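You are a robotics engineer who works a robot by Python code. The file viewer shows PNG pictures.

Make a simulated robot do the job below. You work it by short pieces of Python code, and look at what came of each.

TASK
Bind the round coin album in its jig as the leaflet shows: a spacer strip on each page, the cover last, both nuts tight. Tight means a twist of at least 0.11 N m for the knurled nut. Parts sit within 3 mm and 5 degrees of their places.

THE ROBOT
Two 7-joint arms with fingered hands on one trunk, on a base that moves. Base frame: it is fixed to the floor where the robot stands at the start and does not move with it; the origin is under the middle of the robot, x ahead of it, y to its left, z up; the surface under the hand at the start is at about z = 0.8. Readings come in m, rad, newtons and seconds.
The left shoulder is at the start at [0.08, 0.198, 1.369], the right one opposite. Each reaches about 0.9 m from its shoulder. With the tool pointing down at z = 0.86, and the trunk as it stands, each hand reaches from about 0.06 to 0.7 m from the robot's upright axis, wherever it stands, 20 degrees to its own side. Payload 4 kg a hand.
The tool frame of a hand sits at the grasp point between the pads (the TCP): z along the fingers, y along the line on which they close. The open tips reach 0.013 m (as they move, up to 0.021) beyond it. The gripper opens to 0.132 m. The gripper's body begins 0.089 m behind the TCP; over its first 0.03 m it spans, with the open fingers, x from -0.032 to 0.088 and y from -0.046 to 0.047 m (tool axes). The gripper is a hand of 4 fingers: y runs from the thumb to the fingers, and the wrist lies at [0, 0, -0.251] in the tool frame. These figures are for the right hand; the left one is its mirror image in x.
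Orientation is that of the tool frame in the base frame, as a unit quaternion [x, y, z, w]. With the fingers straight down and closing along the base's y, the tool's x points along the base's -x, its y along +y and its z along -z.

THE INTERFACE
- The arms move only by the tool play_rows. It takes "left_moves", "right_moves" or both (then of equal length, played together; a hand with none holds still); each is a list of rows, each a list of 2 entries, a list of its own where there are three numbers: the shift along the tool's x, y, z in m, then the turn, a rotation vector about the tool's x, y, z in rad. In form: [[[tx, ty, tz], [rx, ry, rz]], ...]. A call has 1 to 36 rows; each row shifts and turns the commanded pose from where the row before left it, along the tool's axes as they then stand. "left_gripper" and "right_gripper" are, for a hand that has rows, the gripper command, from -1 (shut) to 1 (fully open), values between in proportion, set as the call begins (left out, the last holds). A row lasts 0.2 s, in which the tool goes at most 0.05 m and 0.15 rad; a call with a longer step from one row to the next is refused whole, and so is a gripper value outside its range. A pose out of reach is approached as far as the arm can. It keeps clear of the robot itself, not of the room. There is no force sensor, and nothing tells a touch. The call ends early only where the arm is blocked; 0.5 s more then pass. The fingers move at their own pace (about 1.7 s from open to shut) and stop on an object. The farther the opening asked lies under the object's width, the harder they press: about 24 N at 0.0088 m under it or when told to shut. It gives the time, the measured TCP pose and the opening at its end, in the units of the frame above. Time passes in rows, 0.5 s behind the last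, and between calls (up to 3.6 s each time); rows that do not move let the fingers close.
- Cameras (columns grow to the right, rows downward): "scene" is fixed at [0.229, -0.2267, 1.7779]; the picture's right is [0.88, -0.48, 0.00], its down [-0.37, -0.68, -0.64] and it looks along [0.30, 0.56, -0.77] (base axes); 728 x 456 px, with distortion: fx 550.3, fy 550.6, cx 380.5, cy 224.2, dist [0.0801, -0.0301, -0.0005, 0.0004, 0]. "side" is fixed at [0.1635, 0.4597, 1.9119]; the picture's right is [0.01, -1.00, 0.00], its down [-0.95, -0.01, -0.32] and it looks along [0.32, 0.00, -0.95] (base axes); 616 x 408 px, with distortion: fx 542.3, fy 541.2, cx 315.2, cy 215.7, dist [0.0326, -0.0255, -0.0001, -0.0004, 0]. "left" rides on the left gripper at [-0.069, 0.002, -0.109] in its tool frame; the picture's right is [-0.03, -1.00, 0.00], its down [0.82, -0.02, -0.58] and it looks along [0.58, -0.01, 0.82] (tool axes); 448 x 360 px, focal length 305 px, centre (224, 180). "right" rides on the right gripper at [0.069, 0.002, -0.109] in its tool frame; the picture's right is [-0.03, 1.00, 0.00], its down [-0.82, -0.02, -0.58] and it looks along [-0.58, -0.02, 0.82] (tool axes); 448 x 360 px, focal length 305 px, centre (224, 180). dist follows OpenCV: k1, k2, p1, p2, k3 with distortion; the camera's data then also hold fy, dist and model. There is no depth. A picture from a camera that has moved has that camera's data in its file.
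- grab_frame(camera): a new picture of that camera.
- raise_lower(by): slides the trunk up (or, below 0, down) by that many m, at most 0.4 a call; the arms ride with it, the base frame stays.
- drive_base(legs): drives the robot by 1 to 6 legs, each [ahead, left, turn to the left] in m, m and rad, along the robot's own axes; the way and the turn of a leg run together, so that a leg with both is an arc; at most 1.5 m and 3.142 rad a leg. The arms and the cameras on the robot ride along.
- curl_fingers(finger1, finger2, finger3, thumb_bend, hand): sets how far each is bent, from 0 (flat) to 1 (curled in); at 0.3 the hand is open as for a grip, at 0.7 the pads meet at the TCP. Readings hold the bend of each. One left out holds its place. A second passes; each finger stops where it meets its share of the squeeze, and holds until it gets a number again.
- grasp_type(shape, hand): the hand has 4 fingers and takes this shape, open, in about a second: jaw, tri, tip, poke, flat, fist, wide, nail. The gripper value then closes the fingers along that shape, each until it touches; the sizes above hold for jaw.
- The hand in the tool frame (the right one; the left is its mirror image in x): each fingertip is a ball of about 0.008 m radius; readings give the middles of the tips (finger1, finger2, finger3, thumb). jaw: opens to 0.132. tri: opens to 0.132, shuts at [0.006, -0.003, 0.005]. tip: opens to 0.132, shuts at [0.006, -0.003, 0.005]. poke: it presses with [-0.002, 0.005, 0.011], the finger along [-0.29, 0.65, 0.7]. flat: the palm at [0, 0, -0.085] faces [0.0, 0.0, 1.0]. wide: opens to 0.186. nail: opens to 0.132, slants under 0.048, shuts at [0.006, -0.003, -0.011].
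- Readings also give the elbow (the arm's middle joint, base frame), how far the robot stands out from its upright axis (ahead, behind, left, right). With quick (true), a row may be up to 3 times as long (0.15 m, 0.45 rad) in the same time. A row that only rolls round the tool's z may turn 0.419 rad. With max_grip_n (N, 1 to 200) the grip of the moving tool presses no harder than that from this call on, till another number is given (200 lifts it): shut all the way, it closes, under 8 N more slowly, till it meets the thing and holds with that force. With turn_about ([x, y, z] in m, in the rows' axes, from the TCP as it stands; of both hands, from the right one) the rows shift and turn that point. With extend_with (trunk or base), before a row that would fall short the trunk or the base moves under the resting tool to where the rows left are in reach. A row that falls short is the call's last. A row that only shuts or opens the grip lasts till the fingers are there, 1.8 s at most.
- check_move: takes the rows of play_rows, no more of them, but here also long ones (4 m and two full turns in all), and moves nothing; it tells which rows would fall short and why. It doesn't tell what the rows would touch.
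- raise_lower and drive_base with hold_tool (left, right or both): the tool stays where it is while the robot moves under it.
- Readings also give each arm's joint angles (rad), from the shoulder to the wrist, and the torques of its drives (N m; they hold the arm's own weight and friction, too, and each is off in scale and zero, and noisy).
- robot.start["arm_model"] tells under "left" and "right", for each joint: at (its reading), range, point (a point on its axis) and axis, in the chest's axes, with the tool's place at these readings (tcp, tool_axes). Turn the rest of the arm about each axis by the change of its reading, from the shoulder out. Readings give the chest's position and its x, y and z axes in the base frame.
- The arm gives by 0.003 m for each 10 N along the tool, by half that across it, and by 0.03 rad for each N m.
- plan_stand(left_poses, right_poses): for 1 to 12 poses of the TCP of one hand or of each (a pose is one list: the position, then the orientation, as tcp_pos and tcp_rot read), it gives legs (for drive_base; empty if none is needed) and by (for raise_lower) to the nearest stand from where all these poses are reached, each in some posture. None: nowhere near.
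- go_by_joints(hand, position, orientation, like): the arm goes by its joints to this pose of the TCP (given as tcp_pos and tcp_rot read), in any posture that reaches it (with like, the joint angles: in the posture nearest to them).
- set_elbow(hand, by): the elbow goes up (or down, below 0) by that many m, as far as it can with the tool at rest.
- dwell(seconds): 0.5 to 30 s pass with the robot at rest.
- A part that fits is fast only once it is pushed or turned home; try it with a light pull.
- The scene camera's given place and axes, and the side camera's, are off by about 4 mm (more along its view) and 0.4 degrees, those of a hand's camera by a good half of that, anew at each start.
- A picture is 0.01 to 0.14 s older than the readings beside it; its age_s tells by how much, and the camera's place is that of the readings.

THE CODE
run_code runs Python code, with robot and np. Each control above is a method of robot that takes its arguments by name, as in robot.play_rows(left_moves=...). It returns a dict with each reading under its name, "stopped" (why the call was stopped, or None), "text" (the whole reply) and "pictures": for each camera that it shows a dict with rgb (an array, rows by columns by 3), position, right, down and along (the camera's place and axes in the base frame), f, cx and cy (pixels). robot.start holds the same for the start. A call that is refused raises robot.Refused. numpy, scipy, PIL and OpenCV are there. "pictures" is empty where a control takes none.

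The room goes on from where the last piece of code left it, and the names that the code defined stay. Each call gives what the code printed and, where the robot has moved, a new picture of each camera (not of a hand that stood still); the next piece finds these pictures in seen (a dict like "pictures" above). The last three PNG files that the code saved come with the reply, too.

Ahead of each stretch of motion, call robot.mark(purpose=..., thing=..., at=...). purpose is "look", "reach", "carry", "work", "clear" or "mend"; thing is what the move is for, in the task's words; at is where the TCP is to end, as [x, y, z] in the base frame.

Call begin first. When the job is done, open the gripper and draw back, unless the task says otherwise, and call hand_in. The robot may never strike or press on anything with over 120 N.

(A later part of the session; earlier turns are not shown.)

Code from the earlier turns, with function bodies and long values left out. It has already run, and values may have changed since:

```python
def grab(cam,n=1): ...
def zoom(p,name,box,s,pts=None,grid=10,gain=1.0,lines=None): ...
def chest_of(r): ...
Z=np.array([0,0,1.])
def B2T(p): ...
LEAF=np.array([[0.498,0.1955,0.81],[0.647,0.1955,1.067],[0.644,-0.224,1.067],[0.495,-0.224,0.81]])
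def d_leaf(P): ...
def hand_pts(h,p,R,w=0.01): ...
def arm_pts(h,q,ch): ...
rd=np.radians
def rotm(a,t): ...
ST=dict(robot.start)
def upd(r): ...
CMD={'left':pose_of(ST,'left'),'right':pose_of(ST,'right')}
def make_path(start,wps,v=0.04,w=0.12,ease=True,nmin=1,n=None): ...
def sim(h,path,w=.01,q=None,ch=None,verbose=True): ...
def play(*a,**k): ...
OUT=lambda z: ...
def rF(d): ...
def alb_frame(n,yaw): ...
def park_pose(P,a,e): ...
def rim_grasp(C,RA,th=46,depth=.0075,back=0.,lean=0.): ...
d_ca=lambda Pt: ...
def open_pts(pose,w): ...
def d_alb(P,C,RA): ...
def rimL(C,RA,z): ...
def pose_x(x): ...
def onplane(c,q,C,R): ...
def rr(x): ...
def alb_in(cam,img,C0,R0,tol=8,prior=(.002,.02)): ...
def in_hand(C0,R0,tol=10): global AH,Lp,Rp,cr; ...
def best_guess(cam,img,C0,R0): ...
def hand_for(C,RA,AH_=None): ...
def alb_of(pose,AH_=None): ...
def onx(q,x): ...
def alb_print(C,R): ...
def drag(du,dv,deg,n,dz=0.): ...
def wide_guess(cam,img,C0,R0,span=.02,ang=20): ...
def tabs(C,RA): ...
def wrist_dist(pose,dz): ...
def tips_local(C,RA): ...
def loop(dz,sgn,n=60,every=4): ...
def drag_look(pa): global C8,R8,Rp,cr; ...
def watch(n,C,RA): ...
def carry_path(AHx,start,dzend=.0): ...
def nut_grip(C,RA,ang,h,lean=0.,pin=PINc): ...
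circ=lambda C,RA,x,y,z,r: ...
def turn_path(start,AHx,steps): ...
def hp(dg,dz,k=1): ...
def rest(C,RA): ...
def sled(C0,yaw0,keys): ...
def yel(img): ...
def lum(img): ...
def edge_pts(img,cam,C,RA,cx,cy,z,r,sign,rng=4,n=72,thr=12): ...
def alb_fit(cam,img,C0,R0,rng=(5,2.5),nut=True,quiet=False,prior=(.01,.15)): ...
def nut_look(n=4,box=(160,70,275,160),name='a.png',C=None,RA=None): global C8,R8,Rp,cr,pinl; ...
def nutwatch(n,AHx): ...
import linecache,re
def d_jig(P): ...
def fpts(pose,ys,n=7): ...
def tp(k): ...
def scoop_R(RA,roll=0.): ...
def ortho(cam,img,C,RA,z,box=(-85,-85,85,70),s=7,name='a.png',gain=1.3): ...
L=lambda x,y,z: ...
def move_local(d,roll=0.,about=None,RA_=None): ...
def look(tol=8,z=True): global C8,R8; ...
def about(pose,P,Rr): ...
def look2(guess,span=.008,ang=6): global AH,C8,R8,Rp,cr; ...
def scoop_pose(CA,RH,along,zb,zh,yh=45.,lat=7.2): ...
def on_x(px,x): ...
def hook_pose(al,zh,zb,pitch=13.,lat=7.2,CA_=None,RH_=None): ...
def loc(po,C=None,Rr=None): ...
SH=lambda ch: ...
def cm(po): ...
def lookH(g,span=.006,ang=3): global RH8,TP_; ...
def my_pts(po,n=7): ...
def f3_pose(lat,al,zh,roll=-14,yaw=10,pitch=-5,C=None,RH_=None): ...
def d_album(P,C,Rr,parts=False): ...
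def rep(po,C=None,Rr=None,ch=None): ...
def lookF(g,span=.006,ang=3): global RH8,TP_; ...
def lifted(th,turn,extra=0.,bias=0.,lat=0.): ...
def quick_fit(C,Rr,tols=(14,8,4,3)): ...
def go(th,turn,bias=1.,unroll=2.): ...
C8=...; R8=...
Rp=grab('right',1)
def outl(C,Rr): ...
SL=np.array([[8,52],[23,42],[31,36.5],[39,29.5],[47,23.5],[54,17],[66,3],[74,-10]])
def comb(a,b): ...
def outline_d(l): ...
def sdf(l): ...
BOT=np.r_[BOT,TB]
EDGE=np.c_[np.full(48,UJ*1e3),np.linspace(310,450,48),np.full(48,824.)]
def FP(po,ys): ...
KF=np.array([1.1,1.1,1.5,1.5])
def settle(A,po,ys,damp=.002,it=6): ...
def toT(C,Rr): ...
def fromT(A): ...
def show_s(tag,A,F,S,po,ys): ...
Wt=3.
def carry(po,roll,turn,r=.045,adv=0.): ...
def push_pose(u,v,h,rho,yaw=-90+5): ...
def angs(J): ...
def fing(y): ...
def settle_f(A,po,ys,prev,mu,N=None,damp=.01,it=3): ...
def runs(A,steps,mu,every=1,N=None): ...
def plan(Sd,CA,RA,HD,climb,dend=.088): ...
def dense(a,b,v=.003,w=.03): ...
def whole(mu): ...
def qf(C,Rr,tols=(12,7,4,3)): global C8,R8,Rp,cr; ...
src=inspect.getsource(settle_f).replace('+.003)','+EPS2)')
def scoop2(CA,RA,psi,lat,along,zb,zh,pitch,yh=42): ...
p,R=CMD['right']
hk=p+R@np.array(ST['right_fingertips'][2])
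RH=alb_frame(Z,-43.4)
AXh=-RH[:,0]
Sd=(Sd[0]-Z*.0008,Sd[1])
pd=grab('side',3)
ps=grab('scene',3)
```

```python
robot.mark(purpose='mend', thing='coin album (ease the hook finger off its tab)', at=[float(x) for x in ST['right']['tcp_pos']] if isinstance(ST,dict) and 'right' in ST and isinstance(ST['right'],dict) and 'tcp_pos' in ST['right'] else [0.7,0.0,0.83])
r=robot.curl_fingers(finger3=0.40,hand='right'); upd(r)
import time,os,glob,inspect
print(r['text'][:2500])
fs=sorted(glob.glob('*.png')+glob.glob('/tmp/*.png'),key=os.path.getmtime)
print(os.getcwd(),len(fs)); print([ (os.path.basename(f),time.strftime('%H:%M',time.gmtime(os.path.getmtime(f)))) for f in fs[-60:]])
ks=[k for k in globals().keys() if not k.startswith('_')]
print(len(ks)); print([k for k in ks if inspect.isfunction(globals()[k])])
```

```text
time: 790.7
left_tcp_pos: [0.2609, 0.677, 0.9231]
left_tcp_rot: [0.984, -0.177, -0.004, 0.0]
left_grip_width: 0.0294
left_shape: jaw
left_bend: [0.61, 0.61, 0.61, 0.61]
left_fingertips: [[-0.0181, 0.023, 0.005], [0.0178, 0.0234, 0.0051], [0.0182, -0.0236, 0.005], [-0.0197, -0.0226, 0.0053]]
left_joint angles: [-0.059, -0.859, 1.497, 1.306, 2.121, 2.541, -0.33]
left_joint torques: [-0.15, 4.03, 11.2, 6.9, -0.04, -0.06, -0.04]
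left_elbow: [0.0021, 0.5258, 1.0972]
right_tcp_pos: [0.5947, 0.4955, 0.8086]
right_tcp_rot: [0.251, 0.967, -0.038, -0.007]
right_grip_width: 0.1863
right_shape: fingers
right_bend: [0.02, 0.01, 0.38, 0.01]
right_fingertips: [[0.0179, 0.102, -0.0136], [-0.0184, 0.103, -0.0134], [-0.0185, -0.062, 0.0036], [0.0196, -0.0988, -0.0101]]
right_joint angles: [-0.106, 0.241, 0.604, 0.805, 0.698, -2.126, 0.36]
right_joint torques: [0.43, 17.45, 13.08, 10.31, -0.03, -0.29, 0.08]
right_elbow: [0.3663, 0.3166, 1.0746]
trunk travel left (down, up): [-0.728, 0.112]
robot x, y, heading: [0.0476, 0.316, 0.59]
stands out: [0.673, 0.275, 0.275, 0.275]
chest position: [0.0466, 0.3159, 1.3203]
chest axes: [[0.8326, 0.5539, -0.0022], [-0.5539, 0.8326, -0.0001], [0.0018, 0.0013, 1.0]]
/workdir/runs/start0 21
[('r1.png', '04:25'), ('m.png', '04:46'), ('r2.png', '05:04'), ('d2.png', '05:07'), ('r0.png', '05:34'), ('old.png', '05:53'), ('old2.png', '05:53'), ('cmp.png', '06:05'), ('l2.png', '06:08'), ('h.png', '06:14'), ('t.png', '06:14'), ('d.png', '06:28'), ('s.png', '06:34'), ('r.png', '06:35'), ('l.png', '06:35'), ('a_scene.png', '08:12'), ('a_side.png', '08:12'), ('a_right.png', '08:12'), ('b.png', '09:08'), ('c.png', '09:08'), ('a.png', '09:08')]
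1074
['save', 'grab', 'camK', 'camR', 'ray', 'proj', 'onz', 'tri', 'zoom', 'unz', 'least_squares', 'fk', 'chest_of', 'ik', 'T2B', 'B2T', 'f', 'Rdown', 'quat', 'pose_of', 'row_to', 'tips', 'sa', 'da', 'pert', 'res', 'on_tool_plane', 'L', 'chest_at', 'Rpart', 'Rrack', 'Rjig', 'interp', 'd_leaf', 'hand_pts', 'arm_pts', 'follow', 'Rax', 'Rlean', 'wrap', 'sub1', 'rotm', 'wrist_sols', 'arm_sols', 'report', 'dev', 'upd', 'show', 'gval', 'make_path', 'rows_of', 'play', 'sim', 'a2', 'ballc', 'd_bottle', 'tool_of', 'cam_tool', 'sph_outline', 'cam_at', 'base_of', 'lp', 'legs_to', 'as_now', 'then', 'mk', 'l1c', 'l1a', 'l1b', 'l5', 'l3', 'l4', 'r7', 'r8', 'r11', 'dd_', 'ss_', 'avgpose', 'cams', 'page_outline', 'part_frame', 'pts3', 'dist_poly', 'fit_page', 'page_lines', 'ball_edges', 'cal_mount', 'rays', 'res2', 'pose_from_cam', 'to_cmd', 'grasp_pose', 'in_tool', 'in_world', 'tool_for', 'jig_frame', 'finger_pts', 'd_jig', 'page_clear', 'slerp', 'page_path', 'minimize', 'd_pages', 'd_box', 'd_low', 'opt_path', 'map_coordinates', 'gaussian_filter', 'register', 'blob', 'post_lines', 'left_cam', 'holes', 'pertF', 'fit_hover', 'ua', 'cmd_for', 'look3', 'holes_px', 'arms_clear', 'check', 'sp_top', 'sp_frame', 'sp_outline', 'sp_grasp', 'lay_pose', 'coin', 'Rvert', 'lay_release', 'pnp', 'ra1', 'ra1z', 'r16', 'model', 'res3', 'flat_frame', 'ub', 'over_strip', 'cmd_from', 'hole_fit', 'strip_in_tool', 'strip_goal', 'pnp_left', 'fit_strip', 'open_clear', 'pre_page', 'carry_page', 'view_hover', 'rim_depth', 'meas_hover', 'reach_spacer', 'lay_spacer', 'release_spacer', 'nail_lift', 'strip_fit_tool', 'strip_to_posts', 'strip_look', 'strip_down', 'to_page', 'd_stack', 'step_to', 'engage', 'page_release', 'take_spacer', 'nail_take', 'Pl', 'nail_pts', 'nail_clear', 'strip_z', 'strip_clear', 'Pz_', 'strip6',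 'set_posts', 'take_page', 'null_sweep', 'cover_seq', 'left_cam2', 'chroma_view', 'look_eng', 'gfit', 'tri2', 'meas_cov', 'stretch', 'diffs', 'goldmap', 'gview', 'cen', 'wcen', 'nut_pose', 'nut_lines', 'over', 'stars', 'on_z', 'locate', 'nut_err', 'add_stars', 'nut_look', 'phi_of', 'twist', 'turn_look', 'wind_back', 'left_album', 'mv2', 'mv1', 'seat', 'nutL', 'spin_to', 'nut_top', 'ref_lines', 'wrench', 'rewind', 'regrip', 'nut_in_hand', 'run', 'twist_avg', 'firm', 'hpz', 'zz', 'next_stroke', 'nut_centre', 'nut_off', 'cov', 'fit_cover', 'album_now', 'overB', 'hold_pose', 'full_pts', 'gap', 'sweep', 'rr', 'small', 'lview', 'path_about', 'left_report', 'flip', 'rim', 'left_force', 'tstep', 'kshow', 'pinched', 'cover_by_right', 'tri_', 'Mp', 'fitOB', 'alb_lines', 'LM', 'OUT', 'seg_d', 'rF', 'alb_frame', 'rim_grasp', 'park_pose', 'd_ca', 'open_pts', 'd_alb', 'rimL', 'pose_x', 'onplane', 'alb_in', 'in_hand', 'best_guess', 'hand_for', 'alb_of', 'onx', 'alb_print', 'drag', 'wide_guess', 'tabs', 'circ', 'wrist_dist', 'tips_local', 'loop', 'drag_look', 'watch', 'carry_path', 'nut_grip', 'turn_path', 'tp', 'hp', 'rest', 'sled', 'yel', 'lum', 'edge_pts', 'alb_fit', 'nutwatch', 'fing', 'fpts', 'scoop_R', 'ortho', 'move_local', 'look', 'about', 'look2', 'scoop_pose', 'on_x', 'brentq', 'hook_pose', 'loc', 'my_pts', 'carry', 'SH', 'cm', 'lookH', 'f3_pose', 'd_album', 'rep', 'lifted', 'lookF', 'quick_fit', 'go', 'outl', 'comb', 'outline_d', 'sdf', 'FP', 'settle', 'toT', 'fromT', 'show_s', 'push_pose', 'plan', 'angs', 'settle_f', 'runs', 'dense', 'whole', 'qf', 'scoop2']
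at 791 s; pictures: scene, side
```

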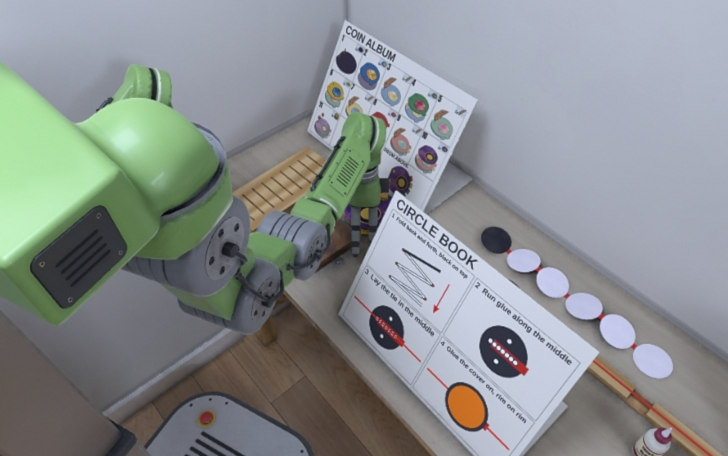

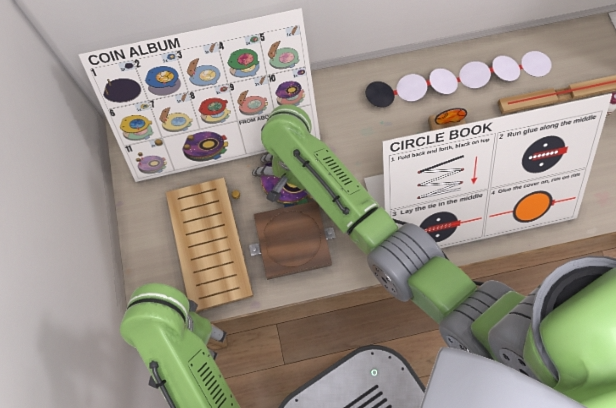

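```python
ks=[k for k in globals().keys() if not k.startswith('_')]
i0=ks.index('alb_frame')
print(ks[i0-10:])
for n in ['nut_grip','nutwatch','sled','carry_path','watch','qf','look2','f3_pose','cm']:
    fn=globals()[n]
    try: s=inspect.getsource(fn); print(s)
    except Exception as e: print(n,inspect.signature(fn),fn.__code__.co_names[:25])
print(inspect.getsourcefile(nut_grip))
```

```text
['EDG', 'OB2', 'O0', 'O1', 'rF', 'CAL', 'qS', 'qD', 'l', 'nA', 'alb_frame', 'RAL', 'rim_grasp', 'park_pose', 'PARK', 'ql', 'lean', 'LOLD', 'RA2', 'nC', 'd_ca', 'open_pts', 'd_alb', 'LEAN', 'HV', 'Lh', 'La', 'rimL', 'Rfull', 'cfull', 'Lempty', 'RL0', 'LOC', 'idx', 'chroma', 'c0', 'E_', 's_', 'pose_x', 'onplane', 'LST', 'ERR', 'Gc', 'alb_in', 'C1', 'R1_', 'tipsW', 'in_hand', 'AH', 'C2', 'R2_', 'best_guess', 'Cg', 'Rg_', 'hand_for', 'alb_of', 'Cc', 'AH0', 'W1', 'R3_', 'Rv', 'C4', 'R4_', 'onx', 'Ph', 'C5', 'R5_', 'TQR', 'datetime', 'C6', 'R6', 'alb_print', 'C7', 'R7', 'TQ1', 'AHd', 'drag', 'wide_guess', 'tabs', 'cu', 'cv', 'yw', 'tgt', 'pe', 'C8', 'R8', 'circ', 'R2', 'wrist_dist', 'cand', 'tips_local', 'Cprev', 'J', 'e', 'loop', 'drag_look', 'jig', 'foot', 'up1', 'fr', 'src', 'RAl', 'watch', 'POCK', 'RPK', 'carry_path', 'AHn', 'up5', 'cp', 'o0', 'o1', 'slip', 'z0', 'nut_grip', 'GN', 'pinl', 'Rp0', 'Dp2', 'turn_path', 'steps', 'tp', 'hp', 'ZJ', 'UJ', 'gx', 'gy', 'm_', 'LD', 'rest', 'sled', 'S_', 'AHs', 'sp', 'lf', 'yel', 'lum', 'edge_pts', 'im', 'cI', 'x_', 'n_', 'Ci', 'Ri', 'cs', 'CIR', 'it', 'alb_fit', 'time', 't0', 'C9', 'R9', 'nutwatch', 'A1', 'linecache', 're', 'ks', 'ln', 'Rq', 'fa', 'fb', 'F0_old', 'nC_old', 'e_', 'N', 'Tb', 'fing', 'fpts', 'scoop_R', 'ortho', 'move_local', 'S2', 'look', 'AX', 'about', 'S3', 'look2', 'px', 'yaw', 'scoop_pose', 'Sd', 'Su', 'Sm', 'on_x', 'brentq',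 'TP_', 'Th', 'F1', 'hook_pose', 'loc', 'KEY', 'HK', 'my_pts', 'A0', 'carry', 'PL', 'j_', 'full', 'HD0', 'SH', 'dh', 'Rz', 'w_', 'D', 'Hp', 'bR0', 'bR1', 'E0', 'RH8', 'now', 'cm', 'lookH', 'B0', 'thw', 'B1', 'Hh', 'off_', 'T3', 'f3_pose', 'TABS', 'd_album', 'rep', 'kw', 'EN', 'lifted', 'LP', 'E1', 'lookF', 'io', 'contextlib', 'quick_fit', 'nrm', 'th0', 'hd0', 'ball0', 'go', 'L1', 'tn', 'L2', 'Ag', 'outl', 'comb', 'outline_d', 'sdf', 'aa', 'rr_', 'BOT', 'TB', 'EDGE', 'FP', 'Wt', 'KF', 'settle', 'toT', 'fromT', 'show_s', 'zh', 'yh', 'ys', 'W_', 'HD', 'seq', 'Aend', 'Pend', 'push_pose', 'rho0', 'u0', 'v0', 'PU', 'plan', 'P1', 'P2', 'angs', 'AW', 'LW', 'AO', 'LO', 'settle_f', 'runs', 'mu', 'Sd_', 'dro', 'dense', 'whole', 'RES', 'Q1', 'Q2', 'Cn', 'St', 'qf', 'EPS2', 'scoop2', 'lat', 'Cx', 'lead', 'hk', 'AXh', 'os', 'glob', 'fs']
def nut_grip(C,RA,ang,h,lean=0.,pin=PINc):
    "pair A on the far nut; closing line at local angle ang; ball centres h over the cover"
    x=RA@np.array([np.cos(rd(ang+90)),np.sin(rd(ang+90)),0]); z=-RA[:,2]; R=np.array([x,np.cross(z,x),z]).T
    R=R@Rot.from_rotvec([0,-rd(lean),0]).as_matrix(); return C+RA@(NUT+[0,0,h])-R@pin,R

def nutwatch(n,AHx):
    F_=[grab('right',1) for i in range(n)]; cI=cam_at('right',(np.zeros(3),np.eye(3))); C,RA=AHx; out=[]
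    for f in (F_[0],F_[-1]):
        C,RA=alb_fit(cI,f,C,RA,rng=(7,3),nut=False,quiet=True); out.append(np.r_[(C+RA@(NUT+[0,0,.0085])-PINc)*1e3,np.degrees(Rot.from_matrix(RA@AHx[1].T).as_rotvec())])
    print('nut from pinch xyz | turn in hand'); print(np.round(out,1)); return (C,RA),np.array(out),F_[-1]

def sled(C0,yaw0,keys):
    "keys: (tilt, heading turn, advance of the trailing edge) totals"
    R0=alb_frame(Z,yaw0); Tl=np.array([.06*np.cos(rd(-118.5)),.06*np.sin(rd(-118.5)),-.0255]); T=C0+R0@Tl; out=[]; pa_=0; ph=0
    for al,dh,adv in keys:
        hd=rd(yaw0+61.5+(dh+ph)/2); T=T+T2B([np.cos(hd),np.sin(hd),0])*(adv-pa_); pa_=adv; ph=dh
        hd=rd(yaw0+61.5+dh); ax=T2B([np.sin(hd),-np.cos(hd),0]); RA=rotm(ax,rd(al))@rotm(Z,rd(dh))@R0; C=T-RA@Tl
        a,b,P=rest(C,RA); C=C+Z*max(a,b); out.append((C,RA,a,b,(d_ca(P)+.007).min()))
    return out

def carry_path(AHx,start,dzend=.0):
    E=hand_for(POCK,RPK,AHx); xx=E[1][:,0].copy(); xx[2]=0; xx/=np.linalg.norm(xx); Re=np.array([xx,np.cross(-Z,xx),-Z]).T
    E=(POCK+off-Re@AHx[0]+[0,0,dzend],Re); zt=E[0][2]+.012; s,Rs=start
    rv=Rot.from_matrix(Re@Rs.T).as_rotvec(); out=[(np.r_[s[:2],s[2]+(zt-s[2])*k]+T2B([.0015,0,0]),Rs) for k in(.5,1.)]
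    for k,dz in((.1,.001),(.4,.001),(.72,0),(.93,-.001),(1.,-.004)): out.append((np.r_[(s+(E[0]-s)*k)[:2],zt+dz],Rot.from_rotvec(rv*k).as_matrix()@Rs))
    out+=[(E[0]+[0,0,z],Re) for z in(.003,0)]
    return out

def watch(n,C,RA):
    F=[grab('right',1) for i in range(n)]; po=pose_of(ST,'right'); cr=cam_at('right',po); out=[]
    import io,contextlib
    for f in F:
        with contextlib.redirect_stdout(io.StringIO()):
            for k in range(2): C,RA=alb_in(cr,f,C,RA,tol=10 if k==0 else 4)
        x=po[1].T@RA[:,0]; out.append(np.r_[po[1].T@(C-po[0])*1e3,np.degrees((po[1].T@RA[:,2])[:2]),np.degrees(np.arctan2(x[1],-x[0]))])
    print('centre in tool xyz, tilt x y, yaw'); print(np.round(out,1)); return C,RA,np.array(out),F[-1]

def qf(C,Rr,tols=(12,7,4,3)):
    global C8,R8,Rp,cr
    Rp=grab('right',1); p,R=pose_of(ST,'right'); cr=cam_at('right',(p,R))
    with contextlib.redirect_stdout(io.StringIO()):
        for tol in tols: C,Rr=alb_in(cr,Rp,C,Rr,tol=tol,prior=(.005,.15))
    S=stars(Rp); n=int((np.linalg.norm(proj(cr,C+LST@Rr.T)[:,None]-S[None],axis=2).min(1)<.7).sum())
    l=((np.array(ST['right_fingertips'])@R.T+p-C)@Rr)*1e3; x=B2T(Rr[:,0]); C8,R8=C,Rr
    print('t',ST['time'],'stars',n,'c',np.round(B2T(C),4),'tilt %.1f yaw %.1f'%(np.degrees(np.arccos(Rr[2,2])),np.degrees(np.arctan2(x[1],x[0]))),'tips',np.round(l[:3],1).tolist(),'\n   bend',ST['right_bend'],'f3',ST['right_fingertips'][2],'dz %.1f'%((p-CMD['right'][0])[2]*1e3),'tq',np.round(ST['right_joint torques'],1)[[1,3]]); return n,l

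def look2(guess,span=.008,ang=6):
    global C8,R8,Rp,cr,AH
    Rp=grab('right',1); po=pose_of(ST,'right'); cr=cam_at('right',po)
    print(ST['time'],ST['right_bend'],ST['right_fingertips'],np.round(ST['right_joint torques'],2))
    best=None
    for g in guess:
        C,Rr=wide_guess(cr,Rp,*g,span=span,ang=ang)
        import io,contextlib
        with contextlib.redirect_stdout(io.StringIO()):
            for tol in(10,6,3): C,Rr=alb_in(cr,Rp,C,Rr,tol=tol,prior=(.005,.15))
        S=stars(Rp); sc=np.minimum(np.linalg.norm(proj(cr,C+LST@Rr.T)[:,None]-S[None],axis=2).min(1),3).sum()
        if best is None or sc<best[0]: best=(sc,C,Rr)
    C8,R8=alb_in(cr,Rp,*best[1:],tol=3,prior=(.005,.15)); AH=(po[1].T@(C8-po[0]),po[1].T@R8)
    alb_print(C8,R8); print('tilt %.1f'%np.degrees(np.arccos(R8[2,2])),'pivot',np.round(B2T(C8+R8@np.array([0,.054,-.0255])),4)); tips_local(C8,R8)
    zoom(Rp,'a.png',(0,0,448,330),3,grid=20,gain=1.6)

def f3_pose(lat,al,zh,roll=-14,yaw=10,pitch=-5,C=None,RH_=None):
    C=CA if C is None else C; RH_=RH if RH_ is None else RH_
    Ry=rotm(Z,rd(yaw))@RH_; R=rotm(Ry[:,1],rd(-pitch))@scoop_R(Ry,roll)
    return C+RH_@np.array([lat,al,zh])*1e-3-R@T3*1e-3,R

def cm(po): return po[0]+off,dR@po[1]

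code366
at 791 s; pictures: none, as the robot has not moved
```

```python
kk=sorted([k for k in linecache.cache if k.startswith('code') and k[4:].isdigit()],key=lambda k:int(k[4:]))
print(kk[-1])
st=[k for k in kk if 'def f3_pose' in ''.join(linecache.cache[k][2])][0]; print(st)
tot=0
for k in kk[kk.index(st)-1:]:
    s=''.join(linecache.cache[k][2])
    if 'play(' in s or 'curl_fingers' in s:
        print('#####',k); print(s[:1700]); tot+=min(len(s),1700)
    if tot>13000: break
```

```text
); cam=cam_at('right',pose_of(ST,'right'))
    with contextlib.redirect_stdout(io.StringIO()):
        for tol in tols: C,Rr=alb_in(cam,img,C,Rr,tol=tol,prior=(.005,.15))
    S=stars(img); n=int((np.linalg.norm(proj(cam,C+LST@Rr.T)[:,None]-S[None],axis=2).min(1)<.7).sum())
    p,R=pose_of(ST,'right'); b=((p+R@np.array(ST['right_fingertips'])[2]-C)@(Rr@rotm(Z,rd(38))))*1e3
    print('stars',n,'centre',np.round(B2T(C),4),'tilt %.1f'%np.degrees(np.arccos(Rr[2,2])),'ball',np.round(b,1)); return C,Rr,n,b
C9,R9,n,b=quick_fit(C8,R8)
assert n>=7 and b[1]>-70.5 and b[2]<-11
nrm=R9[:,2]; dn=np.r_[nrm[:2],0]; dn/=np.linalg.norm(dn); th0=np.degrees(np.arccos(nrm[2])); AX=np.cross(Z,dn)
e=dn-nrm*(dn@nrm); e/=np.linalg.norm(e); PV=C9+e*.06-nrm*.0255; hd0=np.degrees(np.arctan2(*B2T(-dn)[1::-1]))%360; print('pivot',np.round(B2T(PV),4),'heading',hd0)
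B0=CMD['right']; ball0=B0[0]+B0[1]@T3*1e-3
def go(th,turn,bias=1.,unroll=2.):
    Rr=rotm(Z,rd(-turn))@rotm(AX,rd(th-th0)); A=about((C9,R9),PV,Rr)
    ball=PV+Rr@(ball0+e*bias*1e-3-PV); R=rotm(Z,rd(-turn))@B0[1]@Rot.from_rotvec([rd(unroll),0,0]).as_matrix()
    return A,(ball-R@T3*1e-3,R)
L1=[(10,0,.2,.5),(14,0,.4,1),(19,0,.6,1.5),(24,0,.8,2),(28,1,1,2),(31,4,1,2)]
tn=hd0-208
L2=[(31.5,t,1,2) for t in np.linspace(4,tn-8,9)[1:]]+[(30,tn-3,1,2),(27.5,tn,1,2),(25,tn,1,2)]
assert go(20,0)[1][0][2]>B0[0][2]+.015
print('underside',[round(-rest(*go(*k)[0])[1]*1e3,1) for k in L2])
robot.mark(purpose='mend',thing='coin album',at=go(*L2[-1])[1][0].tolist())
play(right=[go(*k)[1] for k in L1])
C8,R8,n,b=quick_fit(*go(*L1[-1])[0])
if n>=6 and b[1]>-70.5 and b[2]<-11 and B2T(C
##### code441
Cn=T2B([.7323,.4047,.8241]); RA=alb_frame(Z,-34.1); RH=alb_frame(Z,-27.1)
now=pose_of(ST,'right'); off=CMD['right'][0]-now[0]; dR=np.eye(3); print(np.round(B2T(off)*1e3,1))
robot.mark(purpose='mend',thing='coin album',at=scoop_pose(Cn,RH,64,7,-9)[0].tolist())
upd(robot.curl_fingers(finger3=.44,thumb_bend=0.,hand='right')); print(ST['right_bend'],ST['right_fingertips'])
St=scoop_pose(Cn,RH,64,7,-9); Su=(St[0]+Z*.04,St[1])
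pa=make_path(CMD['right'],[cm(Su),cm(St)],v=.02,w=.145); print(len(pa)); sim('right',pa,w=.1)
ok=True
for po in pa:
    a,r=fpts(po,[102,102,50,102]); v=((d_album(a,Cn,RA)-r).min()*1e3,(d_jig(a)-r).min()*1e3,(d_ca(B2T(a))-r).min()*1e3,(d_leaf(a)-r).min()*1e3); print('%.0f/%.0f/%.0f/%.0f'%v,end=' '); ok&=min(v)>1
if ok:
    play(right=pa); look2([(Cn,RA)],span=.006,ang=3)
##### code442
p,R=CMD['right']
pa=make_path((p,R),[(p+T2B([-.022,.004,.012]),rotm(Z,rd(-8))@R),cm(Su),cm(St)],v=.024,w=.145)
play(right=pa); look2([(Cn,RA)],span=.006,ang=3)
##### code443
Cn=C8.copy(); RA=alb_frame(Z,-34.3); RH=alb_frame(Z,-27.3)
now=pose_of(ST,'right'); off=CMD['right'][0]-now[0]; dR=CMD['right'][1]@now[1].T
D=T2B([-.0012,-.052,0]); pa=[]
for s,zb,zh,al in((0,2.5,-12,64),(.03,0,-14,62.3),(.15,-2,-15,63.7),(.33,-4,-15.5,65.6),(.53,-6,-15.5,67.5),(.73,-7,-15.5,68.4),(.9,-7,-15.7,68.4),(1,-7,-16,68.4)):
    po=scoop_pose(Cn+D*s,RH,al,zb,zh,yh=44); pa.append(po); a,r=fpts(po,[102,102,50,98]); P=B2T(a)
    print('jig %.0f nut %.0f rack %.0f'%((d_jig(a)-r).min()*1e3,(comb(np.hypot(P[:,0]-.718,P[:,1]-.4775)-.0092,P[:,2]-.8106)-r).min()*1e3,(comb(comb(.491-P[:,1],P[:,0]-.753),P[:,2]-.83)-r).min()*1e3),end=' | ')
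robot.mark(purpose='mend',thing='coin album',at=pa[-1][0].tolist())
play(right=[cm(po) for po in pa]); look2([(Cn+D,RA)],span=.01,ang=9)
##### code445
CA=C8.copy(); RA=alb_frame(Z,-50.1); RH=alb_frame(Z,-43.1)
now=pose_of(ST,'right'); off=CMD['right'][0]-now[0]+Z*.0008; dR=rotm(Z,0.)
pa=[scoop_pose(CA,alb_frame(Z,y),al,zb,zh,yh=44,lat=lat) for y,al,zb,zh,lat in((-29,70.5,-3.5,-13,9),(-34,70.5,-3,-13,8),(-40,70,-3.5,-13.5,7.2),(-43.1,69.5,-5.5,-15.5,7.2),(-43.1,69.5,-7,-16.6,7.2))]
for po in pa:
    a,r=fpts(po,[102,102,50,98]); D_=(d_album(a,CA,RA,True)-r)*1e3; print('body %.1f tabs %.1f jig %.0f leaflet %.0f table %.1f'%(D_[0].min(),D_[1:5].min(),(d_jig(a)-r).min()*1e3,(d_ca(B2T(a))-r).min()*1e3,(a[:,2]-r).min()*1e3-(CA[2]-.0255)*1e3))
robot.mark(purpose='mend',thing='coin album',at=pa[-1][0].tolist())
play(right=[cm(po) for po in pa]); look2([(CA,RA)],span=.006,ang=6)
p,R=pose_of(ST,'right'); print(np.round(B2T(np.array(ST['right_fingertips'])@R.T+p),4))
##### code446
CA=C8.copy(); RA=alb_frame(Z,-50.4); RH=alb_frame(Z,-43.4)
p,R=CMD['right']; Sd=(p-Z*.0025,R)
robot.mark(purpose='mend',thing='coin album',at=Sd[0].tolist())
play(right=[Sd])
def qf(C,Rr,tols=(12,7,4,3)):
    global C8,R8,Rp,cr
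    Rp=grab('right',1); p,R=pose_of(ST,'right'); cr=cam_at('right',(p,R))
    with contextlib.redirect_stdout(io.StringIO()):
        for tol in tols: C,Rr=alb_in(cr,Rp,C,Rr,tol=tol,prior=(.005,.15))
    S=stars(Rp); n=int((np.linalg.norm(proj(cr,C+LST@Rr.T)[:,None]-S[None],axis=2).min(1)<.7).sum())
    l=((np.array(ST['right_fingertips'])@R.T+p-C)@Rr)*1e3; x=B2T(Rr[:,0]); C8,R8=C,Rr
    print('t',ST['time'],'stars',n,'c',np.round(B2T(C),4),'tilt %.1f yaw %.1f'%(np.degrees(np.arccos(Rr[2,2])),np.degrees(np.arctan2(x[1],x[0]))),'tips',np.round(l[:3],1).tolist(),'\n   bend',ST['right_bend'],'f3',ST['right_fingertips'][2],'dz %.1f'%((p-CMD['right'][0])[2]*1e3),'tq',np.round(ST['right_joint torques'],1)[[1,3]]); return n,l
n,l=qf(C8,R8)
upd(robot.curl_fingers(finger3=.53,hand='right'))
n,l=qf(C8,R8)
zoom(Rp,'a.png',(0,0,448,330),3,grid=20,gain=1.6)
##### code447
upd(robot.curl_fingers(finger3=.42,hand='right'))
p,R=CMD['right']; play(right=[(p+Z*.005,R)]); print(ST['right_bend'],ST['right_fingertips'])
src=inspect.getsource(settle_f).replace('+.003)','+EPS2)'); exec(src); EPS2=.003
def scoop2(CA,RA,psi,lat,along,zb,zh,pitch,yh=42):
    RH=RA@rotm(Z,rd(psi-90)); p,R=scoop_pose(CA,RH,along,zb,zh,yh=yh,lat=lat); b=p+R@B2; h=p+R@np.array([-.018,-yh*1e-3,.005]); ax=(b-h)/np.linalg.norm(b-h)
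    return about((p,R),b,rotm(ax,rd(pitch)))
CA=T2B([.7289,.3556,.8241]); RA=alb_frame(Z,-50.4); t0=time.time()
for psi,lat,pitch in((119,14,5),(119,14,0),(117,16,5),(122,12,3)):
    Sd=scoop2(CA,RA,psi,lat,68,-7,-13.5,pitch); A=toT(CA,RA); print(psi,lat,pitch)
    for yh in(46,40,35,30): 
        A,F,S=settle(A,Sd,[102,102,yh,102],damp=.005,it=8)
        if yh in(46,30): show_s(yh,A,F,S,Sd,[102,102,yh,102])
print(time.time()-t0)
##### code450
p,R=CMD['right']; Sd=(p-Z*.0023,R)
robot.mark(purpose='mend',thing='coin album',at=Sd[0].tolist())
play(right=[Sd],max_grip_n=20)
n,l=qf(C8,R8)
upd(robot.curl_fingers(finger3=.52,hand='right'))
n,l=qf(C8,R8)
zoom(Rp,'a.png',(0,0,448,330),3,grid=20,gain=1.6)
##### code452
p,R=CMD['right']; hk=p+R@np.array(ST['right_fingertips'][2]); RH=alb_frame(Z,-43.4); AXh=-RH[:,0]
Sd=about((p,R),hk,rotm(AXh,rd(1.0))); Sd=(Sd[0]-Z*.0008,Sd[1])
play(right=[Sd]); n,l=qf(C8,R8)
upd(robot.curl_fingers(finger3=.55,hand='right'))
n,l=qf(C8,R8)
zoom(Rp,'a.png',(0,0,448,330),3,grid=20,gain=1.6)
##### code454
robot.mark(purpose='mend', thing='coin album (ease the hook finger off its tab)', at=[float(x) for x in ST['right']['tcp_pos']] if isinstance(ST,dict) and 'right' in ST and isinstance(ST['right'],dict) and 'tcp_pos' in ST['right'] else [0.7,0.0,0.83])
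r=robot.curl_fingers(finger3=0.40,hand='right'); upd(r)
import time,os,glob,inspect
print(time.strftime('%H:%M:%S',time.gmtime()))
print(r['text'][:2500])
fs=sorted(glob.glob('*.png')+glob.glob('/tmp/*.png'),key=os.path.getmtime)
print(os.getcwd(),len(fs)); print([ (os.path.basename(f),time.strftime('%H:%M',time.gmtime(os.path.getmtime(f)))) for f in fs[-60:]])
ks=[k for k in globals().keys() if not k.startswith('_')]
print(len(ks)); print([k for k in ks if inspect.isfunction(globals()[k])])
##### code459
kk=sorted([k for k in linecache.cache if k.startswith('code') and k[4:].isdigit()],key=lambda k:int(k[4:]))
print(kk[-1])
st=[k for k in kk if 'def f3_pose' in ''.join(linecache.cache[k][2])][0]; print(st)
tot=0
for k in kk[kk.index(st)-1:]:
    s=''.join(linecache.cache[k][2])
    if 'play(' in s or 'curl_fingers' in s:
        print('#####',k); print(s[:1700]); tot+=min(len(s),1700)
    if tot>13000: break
at 791 s; pictures: none, as the robot has not moved
```

```python
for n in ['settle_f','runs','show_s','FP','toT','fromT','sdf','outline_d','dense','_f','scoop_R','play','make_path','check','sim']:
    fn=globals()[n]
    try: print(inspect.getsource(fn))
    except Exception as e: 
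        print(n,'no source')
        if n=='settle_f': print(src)
look2([(C8,R8)],span=.006,ang=6)
```

```text
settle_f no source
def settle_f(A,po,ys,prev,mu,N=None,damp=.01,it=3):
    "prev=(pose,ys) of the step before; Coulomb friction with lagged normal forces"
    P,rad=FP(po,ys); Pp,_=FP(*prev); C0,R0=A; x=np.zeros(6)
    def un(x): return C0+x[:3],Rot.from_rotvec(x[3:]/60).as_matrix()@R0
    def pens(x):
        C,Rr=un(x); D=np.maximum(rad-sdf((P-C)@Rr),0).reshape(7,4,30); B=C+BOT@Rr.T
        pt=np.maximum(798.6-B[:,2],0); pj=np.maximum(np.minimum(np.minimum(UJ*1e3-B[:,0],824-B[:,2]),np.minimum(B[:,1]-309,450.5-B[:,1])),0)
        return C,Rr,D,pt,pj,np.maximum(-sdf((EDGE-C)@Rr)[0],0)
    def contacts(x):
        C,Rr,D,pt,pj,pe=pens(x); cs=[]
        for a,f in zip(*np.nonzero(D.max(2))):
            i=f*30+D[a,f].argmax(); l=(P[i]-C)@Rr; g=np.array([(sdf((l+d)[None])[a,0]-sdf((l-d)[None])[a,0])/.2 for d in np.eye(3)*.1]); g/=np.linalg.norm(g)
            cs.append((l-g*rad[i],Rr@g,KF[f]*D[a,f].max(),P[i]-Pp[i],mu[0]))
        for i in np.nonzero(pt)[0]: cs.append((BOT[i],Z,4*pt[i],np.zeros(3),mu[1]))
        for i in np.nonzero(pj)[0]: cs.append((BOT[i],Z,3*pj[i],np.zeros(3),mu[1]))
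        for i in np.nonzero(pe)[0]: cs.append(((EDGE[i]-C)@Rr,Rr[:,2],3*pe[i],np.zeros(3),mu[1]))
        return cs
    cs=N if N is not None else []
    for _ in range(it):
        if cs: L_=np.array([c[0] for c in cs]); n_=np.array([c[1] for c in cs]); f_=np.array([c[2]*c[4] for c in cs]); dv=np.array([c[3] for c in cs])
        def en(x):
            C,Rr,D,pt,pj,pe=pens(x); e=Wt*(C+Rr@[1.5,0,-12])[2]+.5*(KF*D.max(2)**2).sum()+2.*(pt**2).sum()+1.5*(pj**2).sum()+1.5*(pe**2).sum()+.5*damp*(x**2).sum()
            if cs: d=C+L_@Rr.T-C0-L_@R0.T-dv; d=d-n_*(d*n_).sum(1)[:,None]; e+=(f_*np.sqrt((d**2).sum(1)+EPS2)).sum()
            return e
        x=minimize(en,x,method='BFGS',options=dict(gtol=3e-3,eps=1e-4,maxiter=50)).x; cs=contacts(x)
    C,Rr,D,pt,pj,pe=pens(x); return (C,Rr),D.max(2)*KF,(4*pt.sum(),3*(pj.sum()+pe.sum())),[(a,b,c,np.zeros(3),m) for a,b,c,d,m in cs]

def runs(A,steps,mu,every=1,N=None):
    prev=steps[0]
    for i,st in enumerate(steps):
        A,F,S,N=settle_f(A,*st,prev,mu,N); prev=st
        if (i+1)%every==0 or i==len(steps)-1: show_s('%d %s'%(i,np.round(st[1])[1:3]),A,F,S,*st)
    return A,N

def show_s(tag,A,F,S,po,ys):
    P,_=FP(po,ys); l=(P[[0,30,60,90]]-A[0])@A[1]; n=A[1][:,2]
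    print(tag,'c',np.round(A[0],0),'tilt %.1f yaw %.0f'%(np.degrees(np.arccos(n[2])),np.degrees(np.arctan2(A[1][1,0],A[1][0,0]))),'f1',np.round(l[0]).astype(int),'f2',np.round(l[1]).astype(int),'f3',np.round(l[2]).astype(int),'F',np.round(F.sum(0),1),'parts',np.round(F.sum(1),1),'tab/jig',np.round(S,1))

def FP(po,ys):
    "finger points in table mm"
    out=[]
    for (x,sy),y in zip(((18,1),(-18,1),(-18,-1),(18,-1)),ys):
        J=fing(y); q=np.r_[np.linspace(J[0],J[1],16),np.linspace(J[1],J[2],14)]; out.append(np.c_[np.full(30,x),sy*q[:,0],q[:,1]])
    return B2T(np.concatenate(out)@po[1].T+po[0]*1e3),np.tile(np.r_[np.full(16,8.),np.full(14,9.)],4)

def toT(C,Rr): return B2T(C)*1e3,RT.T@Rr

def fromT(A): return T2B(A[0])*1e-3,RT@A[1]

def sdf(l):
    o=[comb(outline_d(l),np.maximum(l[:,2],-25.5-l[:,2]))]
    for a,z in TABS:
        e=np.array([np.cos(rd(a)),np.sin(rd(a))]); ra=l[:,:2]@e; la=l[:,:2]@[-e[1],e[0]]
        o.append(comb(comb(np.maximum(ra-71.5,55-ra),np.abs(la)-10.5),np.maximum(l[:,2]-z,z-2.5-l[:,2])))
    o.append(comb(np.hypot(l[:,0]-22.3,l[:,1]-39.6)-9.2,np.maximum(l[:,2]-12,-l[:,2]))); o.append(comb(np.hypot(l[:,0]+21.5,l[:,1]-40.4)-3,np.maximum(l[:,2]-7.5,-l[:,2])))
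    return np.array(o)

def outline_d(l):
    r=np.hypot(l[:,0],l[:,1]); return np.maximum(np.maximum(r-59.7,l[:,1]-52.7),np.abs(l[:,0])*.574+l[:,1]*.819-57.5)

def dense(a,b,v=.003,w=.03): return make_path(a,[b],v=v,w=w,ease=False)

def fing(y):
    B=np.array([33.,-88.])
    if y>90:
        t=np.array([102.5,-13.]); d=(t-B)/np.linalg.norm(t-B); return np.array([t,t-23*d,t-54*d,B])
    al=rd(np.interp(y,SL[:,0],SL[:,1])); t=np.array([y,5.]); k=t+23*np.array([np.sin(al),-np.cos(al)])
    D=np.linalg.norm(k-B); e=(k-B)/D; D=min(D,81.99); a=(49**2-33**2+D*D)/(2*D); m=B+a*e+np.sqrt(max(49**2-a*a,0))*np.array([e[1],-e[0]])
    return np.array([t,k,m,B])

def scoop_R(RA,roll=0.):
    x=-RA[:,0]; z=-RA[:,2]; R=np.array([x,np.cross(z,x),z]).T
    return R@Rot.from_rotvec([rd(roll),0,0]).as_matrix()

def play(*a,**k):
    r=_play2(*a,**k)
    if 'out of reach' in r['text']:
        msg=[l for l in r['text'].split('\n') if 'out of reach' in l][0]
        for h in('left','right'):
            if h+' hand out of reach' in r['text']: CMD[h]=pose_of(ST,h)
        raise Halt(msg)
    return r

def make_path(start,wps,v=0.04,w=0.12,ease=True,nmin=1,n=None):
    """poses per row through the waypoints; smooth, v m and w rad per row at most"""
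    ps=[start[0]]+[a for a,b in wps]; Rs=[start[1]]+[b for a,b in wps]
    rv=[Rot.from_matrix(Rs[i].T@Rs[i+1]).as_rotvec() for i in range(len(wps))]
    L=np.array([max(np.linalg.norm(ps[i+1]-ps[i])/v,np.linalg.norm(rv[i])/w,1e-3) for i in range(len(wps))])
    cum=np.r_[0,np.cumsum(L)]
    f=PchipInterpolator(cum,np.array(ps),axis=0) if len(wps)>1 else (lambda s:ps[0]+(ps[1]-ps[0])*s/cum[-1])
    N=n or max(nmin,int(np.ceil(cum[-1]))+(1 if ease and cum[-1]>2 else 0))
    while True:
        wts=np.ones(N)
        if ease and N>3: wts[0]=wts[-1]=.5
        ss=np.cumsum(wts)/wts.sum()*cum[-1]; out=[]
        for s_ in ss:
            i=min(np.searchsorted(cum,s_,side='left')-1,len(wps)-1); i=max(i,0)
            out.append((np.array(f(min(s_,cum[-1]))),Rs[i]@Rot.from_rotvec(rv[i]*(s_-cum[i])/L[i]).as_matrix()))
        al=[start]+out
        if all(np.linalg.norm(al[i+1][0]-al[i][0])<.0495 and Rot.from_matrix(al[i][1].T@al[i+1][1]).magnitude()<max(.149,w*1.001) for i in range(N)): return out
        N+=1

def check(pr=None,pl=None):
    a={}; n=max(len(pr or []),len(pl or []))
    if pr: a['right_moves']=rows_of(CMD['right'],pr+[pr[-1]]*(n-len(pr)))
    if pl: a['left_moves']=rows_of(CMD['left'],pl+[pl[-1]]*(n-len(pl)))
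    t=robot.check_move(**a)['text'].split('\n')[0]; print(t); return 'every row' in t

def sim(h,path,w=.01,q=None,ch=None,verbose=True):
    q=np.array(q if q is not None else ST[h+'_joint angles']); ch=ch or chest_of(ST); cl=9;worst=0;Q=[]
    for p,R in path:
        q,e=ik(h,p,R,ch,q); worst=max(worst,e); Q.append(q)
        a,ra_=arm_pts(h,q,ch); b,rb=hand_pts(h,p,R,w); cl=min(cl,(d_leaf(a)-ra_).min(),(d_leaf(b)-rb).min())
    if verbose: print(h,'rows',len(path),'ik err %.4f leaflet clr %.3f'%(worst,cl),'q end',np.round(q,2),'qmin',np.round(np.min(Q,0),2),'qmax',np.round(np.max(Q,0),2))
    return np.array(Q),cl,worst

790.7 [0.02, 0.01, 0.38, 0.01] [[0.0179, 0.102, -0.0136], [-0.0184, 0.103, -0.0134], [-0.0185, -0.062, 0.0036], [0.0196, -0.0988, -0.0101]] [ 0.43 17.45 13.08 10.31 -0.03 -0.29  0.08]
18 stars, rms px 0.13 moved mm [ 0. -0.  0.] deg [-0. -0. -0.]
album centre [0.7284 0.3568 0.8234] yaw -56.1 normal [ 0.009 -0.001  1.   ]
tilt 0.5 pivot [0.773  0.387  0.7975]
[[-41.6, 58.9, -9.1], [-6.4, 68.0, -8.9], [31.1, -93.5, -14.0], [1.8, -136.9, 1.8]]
at 794 s; pictures: a.png
```

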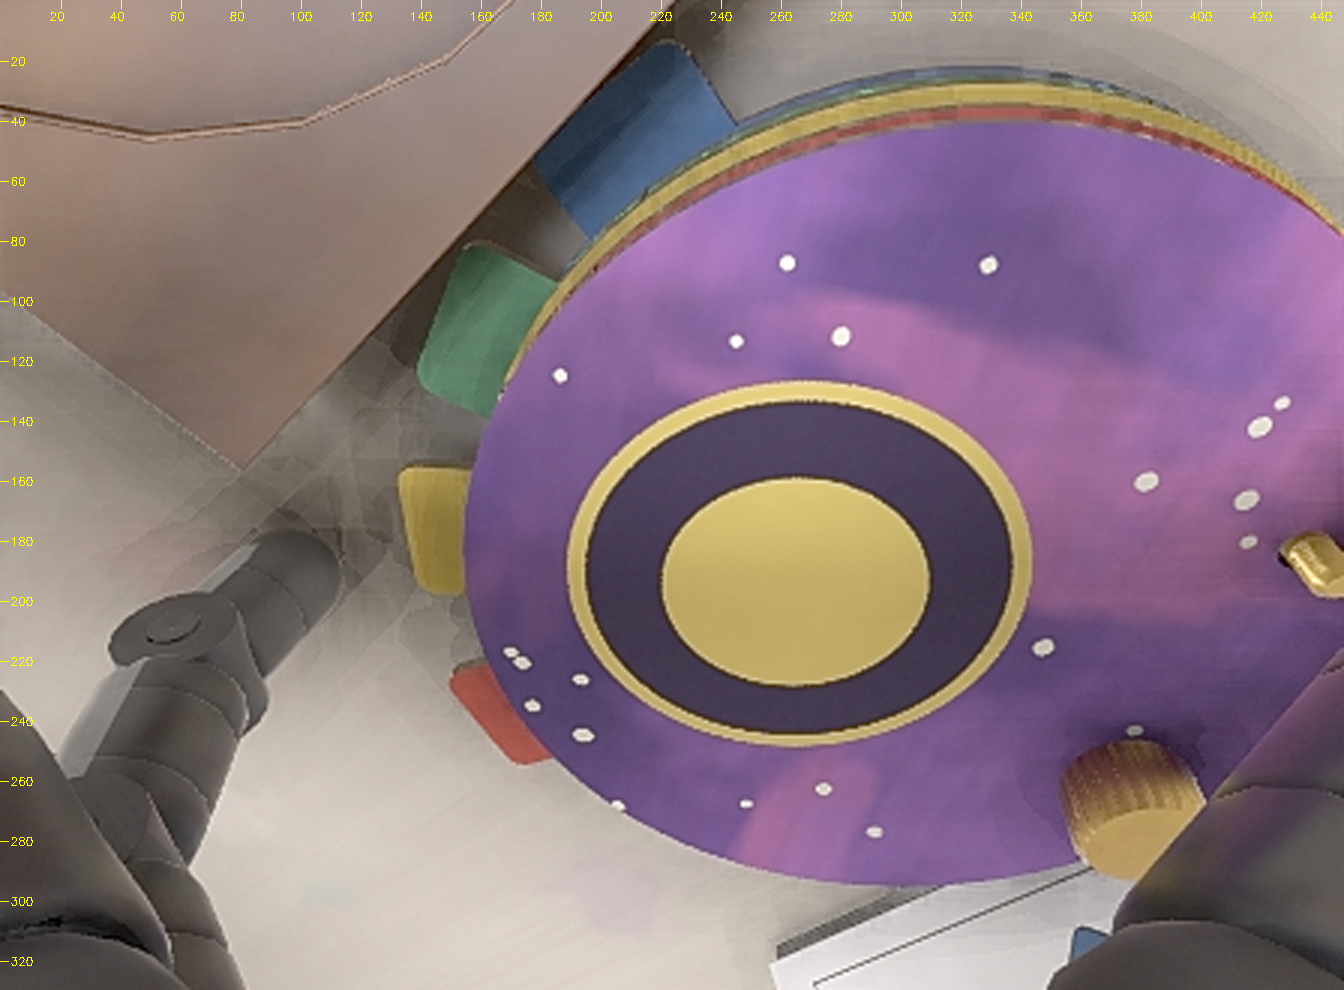

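```python
_fing2=fing
JH=np.array([[-8.3,-8.],[14.2,-14.4],[34.7,-41.],[33.,-88.]])
def fing(y):
    if y>=8: return _fing2(y)
    s=np.clip((8-y)/16.3,0,1); return _fing2(8.)*(1-s)+JH*s
print(np.round(fing(8),1),np.round(fing(28),1),np.round(fing(40),1),Wt,KF,len(BOT),len(EDGE),np.round(SL,1).tolist())
CA=C8.copy(); CA[2]=.8241; YW=-56.1; RA=alb_frame(Z,YW); RH=alb_frame(Z,YW+37.8)
HK=[102,102,-8.3,-8.3]
def rep(po,C=None,Rr=None,ys=HK,ch=None):
    C=CA if C is None else C; Rr=RA if Rr is None else Rr; ch=ch or chest_of(ST)
    a,r=fpts(po,ys); D=d_album(a,C,Rr,True)-r; w=po[0]-po[1][:,2]*.251; b,rb=hand_pts('right',*po,.05)
    print('body %.1f red %.1f other %.1f | jig %.0f ca %.0f table %.1f circ %.0f | wrist %s %.3f'%(D[0].min()*1e3,D[4].min()*1e3,D[[1,2,3,5,6]].min()*1e3,(d_jig(a)-r).min()*1e3,(d_ca(B2T(a))-r).min()*1e3,(a[:,2]-r).min()*1e3-798.6,(d_leaf(b)-rb).min()*1e3,np.round(B2T(w),3),np.linalg.norm(w-SH(ch))))
print(np.round(LEAF,3)); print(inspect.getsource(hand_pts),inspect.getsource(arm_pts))
for yaw in(96,88,80):
  for pitch in(-8,-14):
    for roll in(-8,-13):
        po=f3_pose(0,-68.4,-16.7,roll=roll,yaw=yaw,pitch=pitch); Q,cl,w_=sim('right',make_path(CMD['right'],[po]),w=.05,verbose=False)
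        q=Q[-1]; a,ra_=arm_pts('right',q,chest_of(ST)); print(yaw,pitch,roll,'arm %.0f'%((d_leaf(a)-ra_).min()*1e3),np.round(q,2),end=' '); rep(po)
print([ (round(j['range'][0],2),round(j['range'][1],2)) for j in robot.start['arm_model']['right']['joints']] if 'joints' in robot.start['arm_model']['right'] else robot.start['arm_model']['right'])
```

```text
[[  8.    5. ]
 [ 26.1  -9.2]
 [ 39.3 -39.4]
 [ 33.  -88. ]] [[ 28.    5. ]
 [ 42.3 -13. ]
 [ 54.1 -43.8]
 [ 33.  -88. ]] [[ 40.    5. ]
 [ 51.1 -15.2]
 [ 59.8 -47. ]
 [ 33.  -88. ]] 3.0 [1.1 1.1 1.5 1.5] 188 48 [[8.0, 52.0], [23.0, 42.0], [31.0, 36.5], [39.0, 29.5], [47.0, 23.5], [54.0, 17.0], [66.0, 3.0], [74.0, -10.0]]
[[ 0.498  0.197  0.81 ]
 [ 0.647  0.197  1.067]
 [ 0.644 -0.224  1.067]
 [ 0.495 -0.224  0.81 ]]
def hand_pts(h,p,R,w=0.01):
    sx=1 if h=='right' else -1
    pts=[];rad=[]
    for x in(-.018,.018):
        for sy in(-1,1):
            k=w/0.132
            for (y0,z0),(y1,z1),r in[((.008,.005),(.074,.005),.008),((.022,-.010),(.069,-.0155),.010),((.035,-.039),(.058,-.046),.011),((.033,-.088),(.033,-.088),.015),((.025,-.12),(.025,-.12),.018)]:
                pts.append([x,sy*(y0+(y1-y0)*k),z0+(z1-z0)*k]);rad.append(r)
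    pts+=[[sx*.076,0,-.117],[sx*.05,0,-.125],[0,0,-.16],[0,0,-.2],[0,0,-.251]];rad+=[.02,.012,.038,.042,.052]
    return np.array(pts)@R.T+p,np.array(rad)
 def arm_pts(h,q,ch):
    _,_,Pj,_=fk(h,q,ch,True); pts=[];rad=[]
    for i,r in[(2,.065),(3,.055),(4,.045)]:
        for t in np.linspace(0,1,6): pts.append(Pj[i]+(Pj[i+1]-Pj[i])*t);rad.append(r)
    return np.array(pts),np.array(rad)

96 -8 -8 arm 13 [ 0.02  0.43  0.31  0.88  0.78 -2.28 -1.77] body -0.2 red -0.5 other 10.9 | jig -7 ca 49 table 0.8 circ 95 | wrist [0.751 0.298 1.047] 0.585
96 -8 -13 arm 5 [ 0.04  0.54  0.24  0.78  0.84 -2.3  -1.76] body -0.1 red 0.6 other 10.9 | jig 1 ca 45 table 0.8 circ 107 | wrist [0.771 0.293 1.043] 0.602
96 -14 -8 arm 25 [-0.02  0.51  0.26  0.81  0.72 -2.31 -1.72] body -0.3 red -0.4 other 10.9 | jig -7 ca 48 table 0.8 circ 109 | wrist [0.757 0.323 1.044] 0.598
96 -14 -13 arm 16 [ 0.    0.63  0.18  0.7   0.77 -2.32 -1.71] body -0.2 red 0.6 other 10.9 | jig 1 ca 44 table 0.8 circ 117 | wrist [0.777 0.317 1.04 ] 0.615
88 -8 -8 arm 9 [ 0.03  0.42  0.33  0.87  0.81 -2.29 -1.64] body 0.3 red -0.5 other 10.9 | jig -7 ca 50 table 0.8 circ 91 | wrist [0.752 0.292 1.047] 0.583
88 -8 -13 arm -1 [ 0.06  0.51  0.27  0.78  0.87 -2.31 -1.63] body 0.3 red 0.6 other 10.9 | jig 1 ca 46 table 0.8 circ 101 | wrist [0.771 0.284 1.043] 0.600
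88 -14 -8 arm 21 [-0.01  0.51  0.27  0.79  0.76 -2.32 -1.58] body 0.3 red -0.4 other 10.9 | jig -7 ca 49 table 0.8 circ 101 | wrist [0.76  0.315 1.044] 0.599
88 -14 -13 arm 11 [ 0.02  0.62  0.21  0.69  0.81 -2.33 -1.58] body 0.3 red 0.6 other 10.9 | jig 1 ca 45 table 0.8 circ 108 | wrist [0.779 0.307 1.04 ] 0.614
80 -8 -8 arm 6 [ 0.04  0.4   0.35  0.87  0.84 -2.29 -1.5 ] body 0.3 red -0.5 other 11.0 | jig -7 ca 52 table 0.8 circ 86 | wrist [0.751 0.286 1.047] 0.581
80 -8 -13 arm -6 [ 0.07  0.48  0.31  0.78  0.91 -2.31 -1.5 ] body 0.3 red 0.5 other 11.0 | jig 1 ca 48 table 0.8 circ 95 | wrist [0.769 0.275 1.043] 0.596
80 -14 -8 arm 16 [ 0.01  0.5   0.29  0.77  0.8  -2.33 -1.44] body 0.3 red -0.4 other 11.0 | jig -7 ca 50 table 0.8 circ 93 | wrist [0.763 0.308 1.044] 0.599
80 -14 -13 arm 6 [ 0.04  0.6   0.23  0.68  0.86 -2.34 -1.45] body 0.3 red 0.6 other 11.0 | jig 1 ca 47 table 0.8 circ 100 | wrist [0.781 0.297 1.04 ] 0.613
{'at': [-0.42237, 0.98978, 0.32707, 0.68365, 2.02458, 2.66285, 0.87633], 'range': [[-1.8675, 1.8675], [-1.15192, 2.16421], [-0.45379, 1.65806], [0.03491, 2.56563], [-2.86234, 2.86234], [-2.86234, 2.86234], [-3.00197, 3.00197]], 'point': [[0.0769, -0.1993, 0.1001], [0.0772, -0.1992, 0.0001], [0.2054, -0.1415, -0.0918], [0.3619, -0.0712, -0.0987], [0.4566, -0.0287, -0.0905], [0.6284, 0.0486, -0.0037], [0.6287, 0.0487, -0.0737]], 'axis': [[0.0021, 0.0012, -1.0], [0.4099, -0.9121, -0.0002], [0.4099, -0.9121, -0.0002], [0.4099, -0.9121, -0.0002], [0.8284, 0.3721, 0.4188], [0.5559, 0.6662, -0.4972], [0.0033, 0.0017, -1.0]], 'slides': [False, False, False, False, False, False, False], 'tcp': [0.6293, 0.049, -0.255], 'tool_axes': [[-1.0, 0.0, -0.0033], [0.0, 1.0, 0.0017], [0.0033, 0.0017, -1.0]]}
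at 794 s; pictures: none, as the robot has not moved
```

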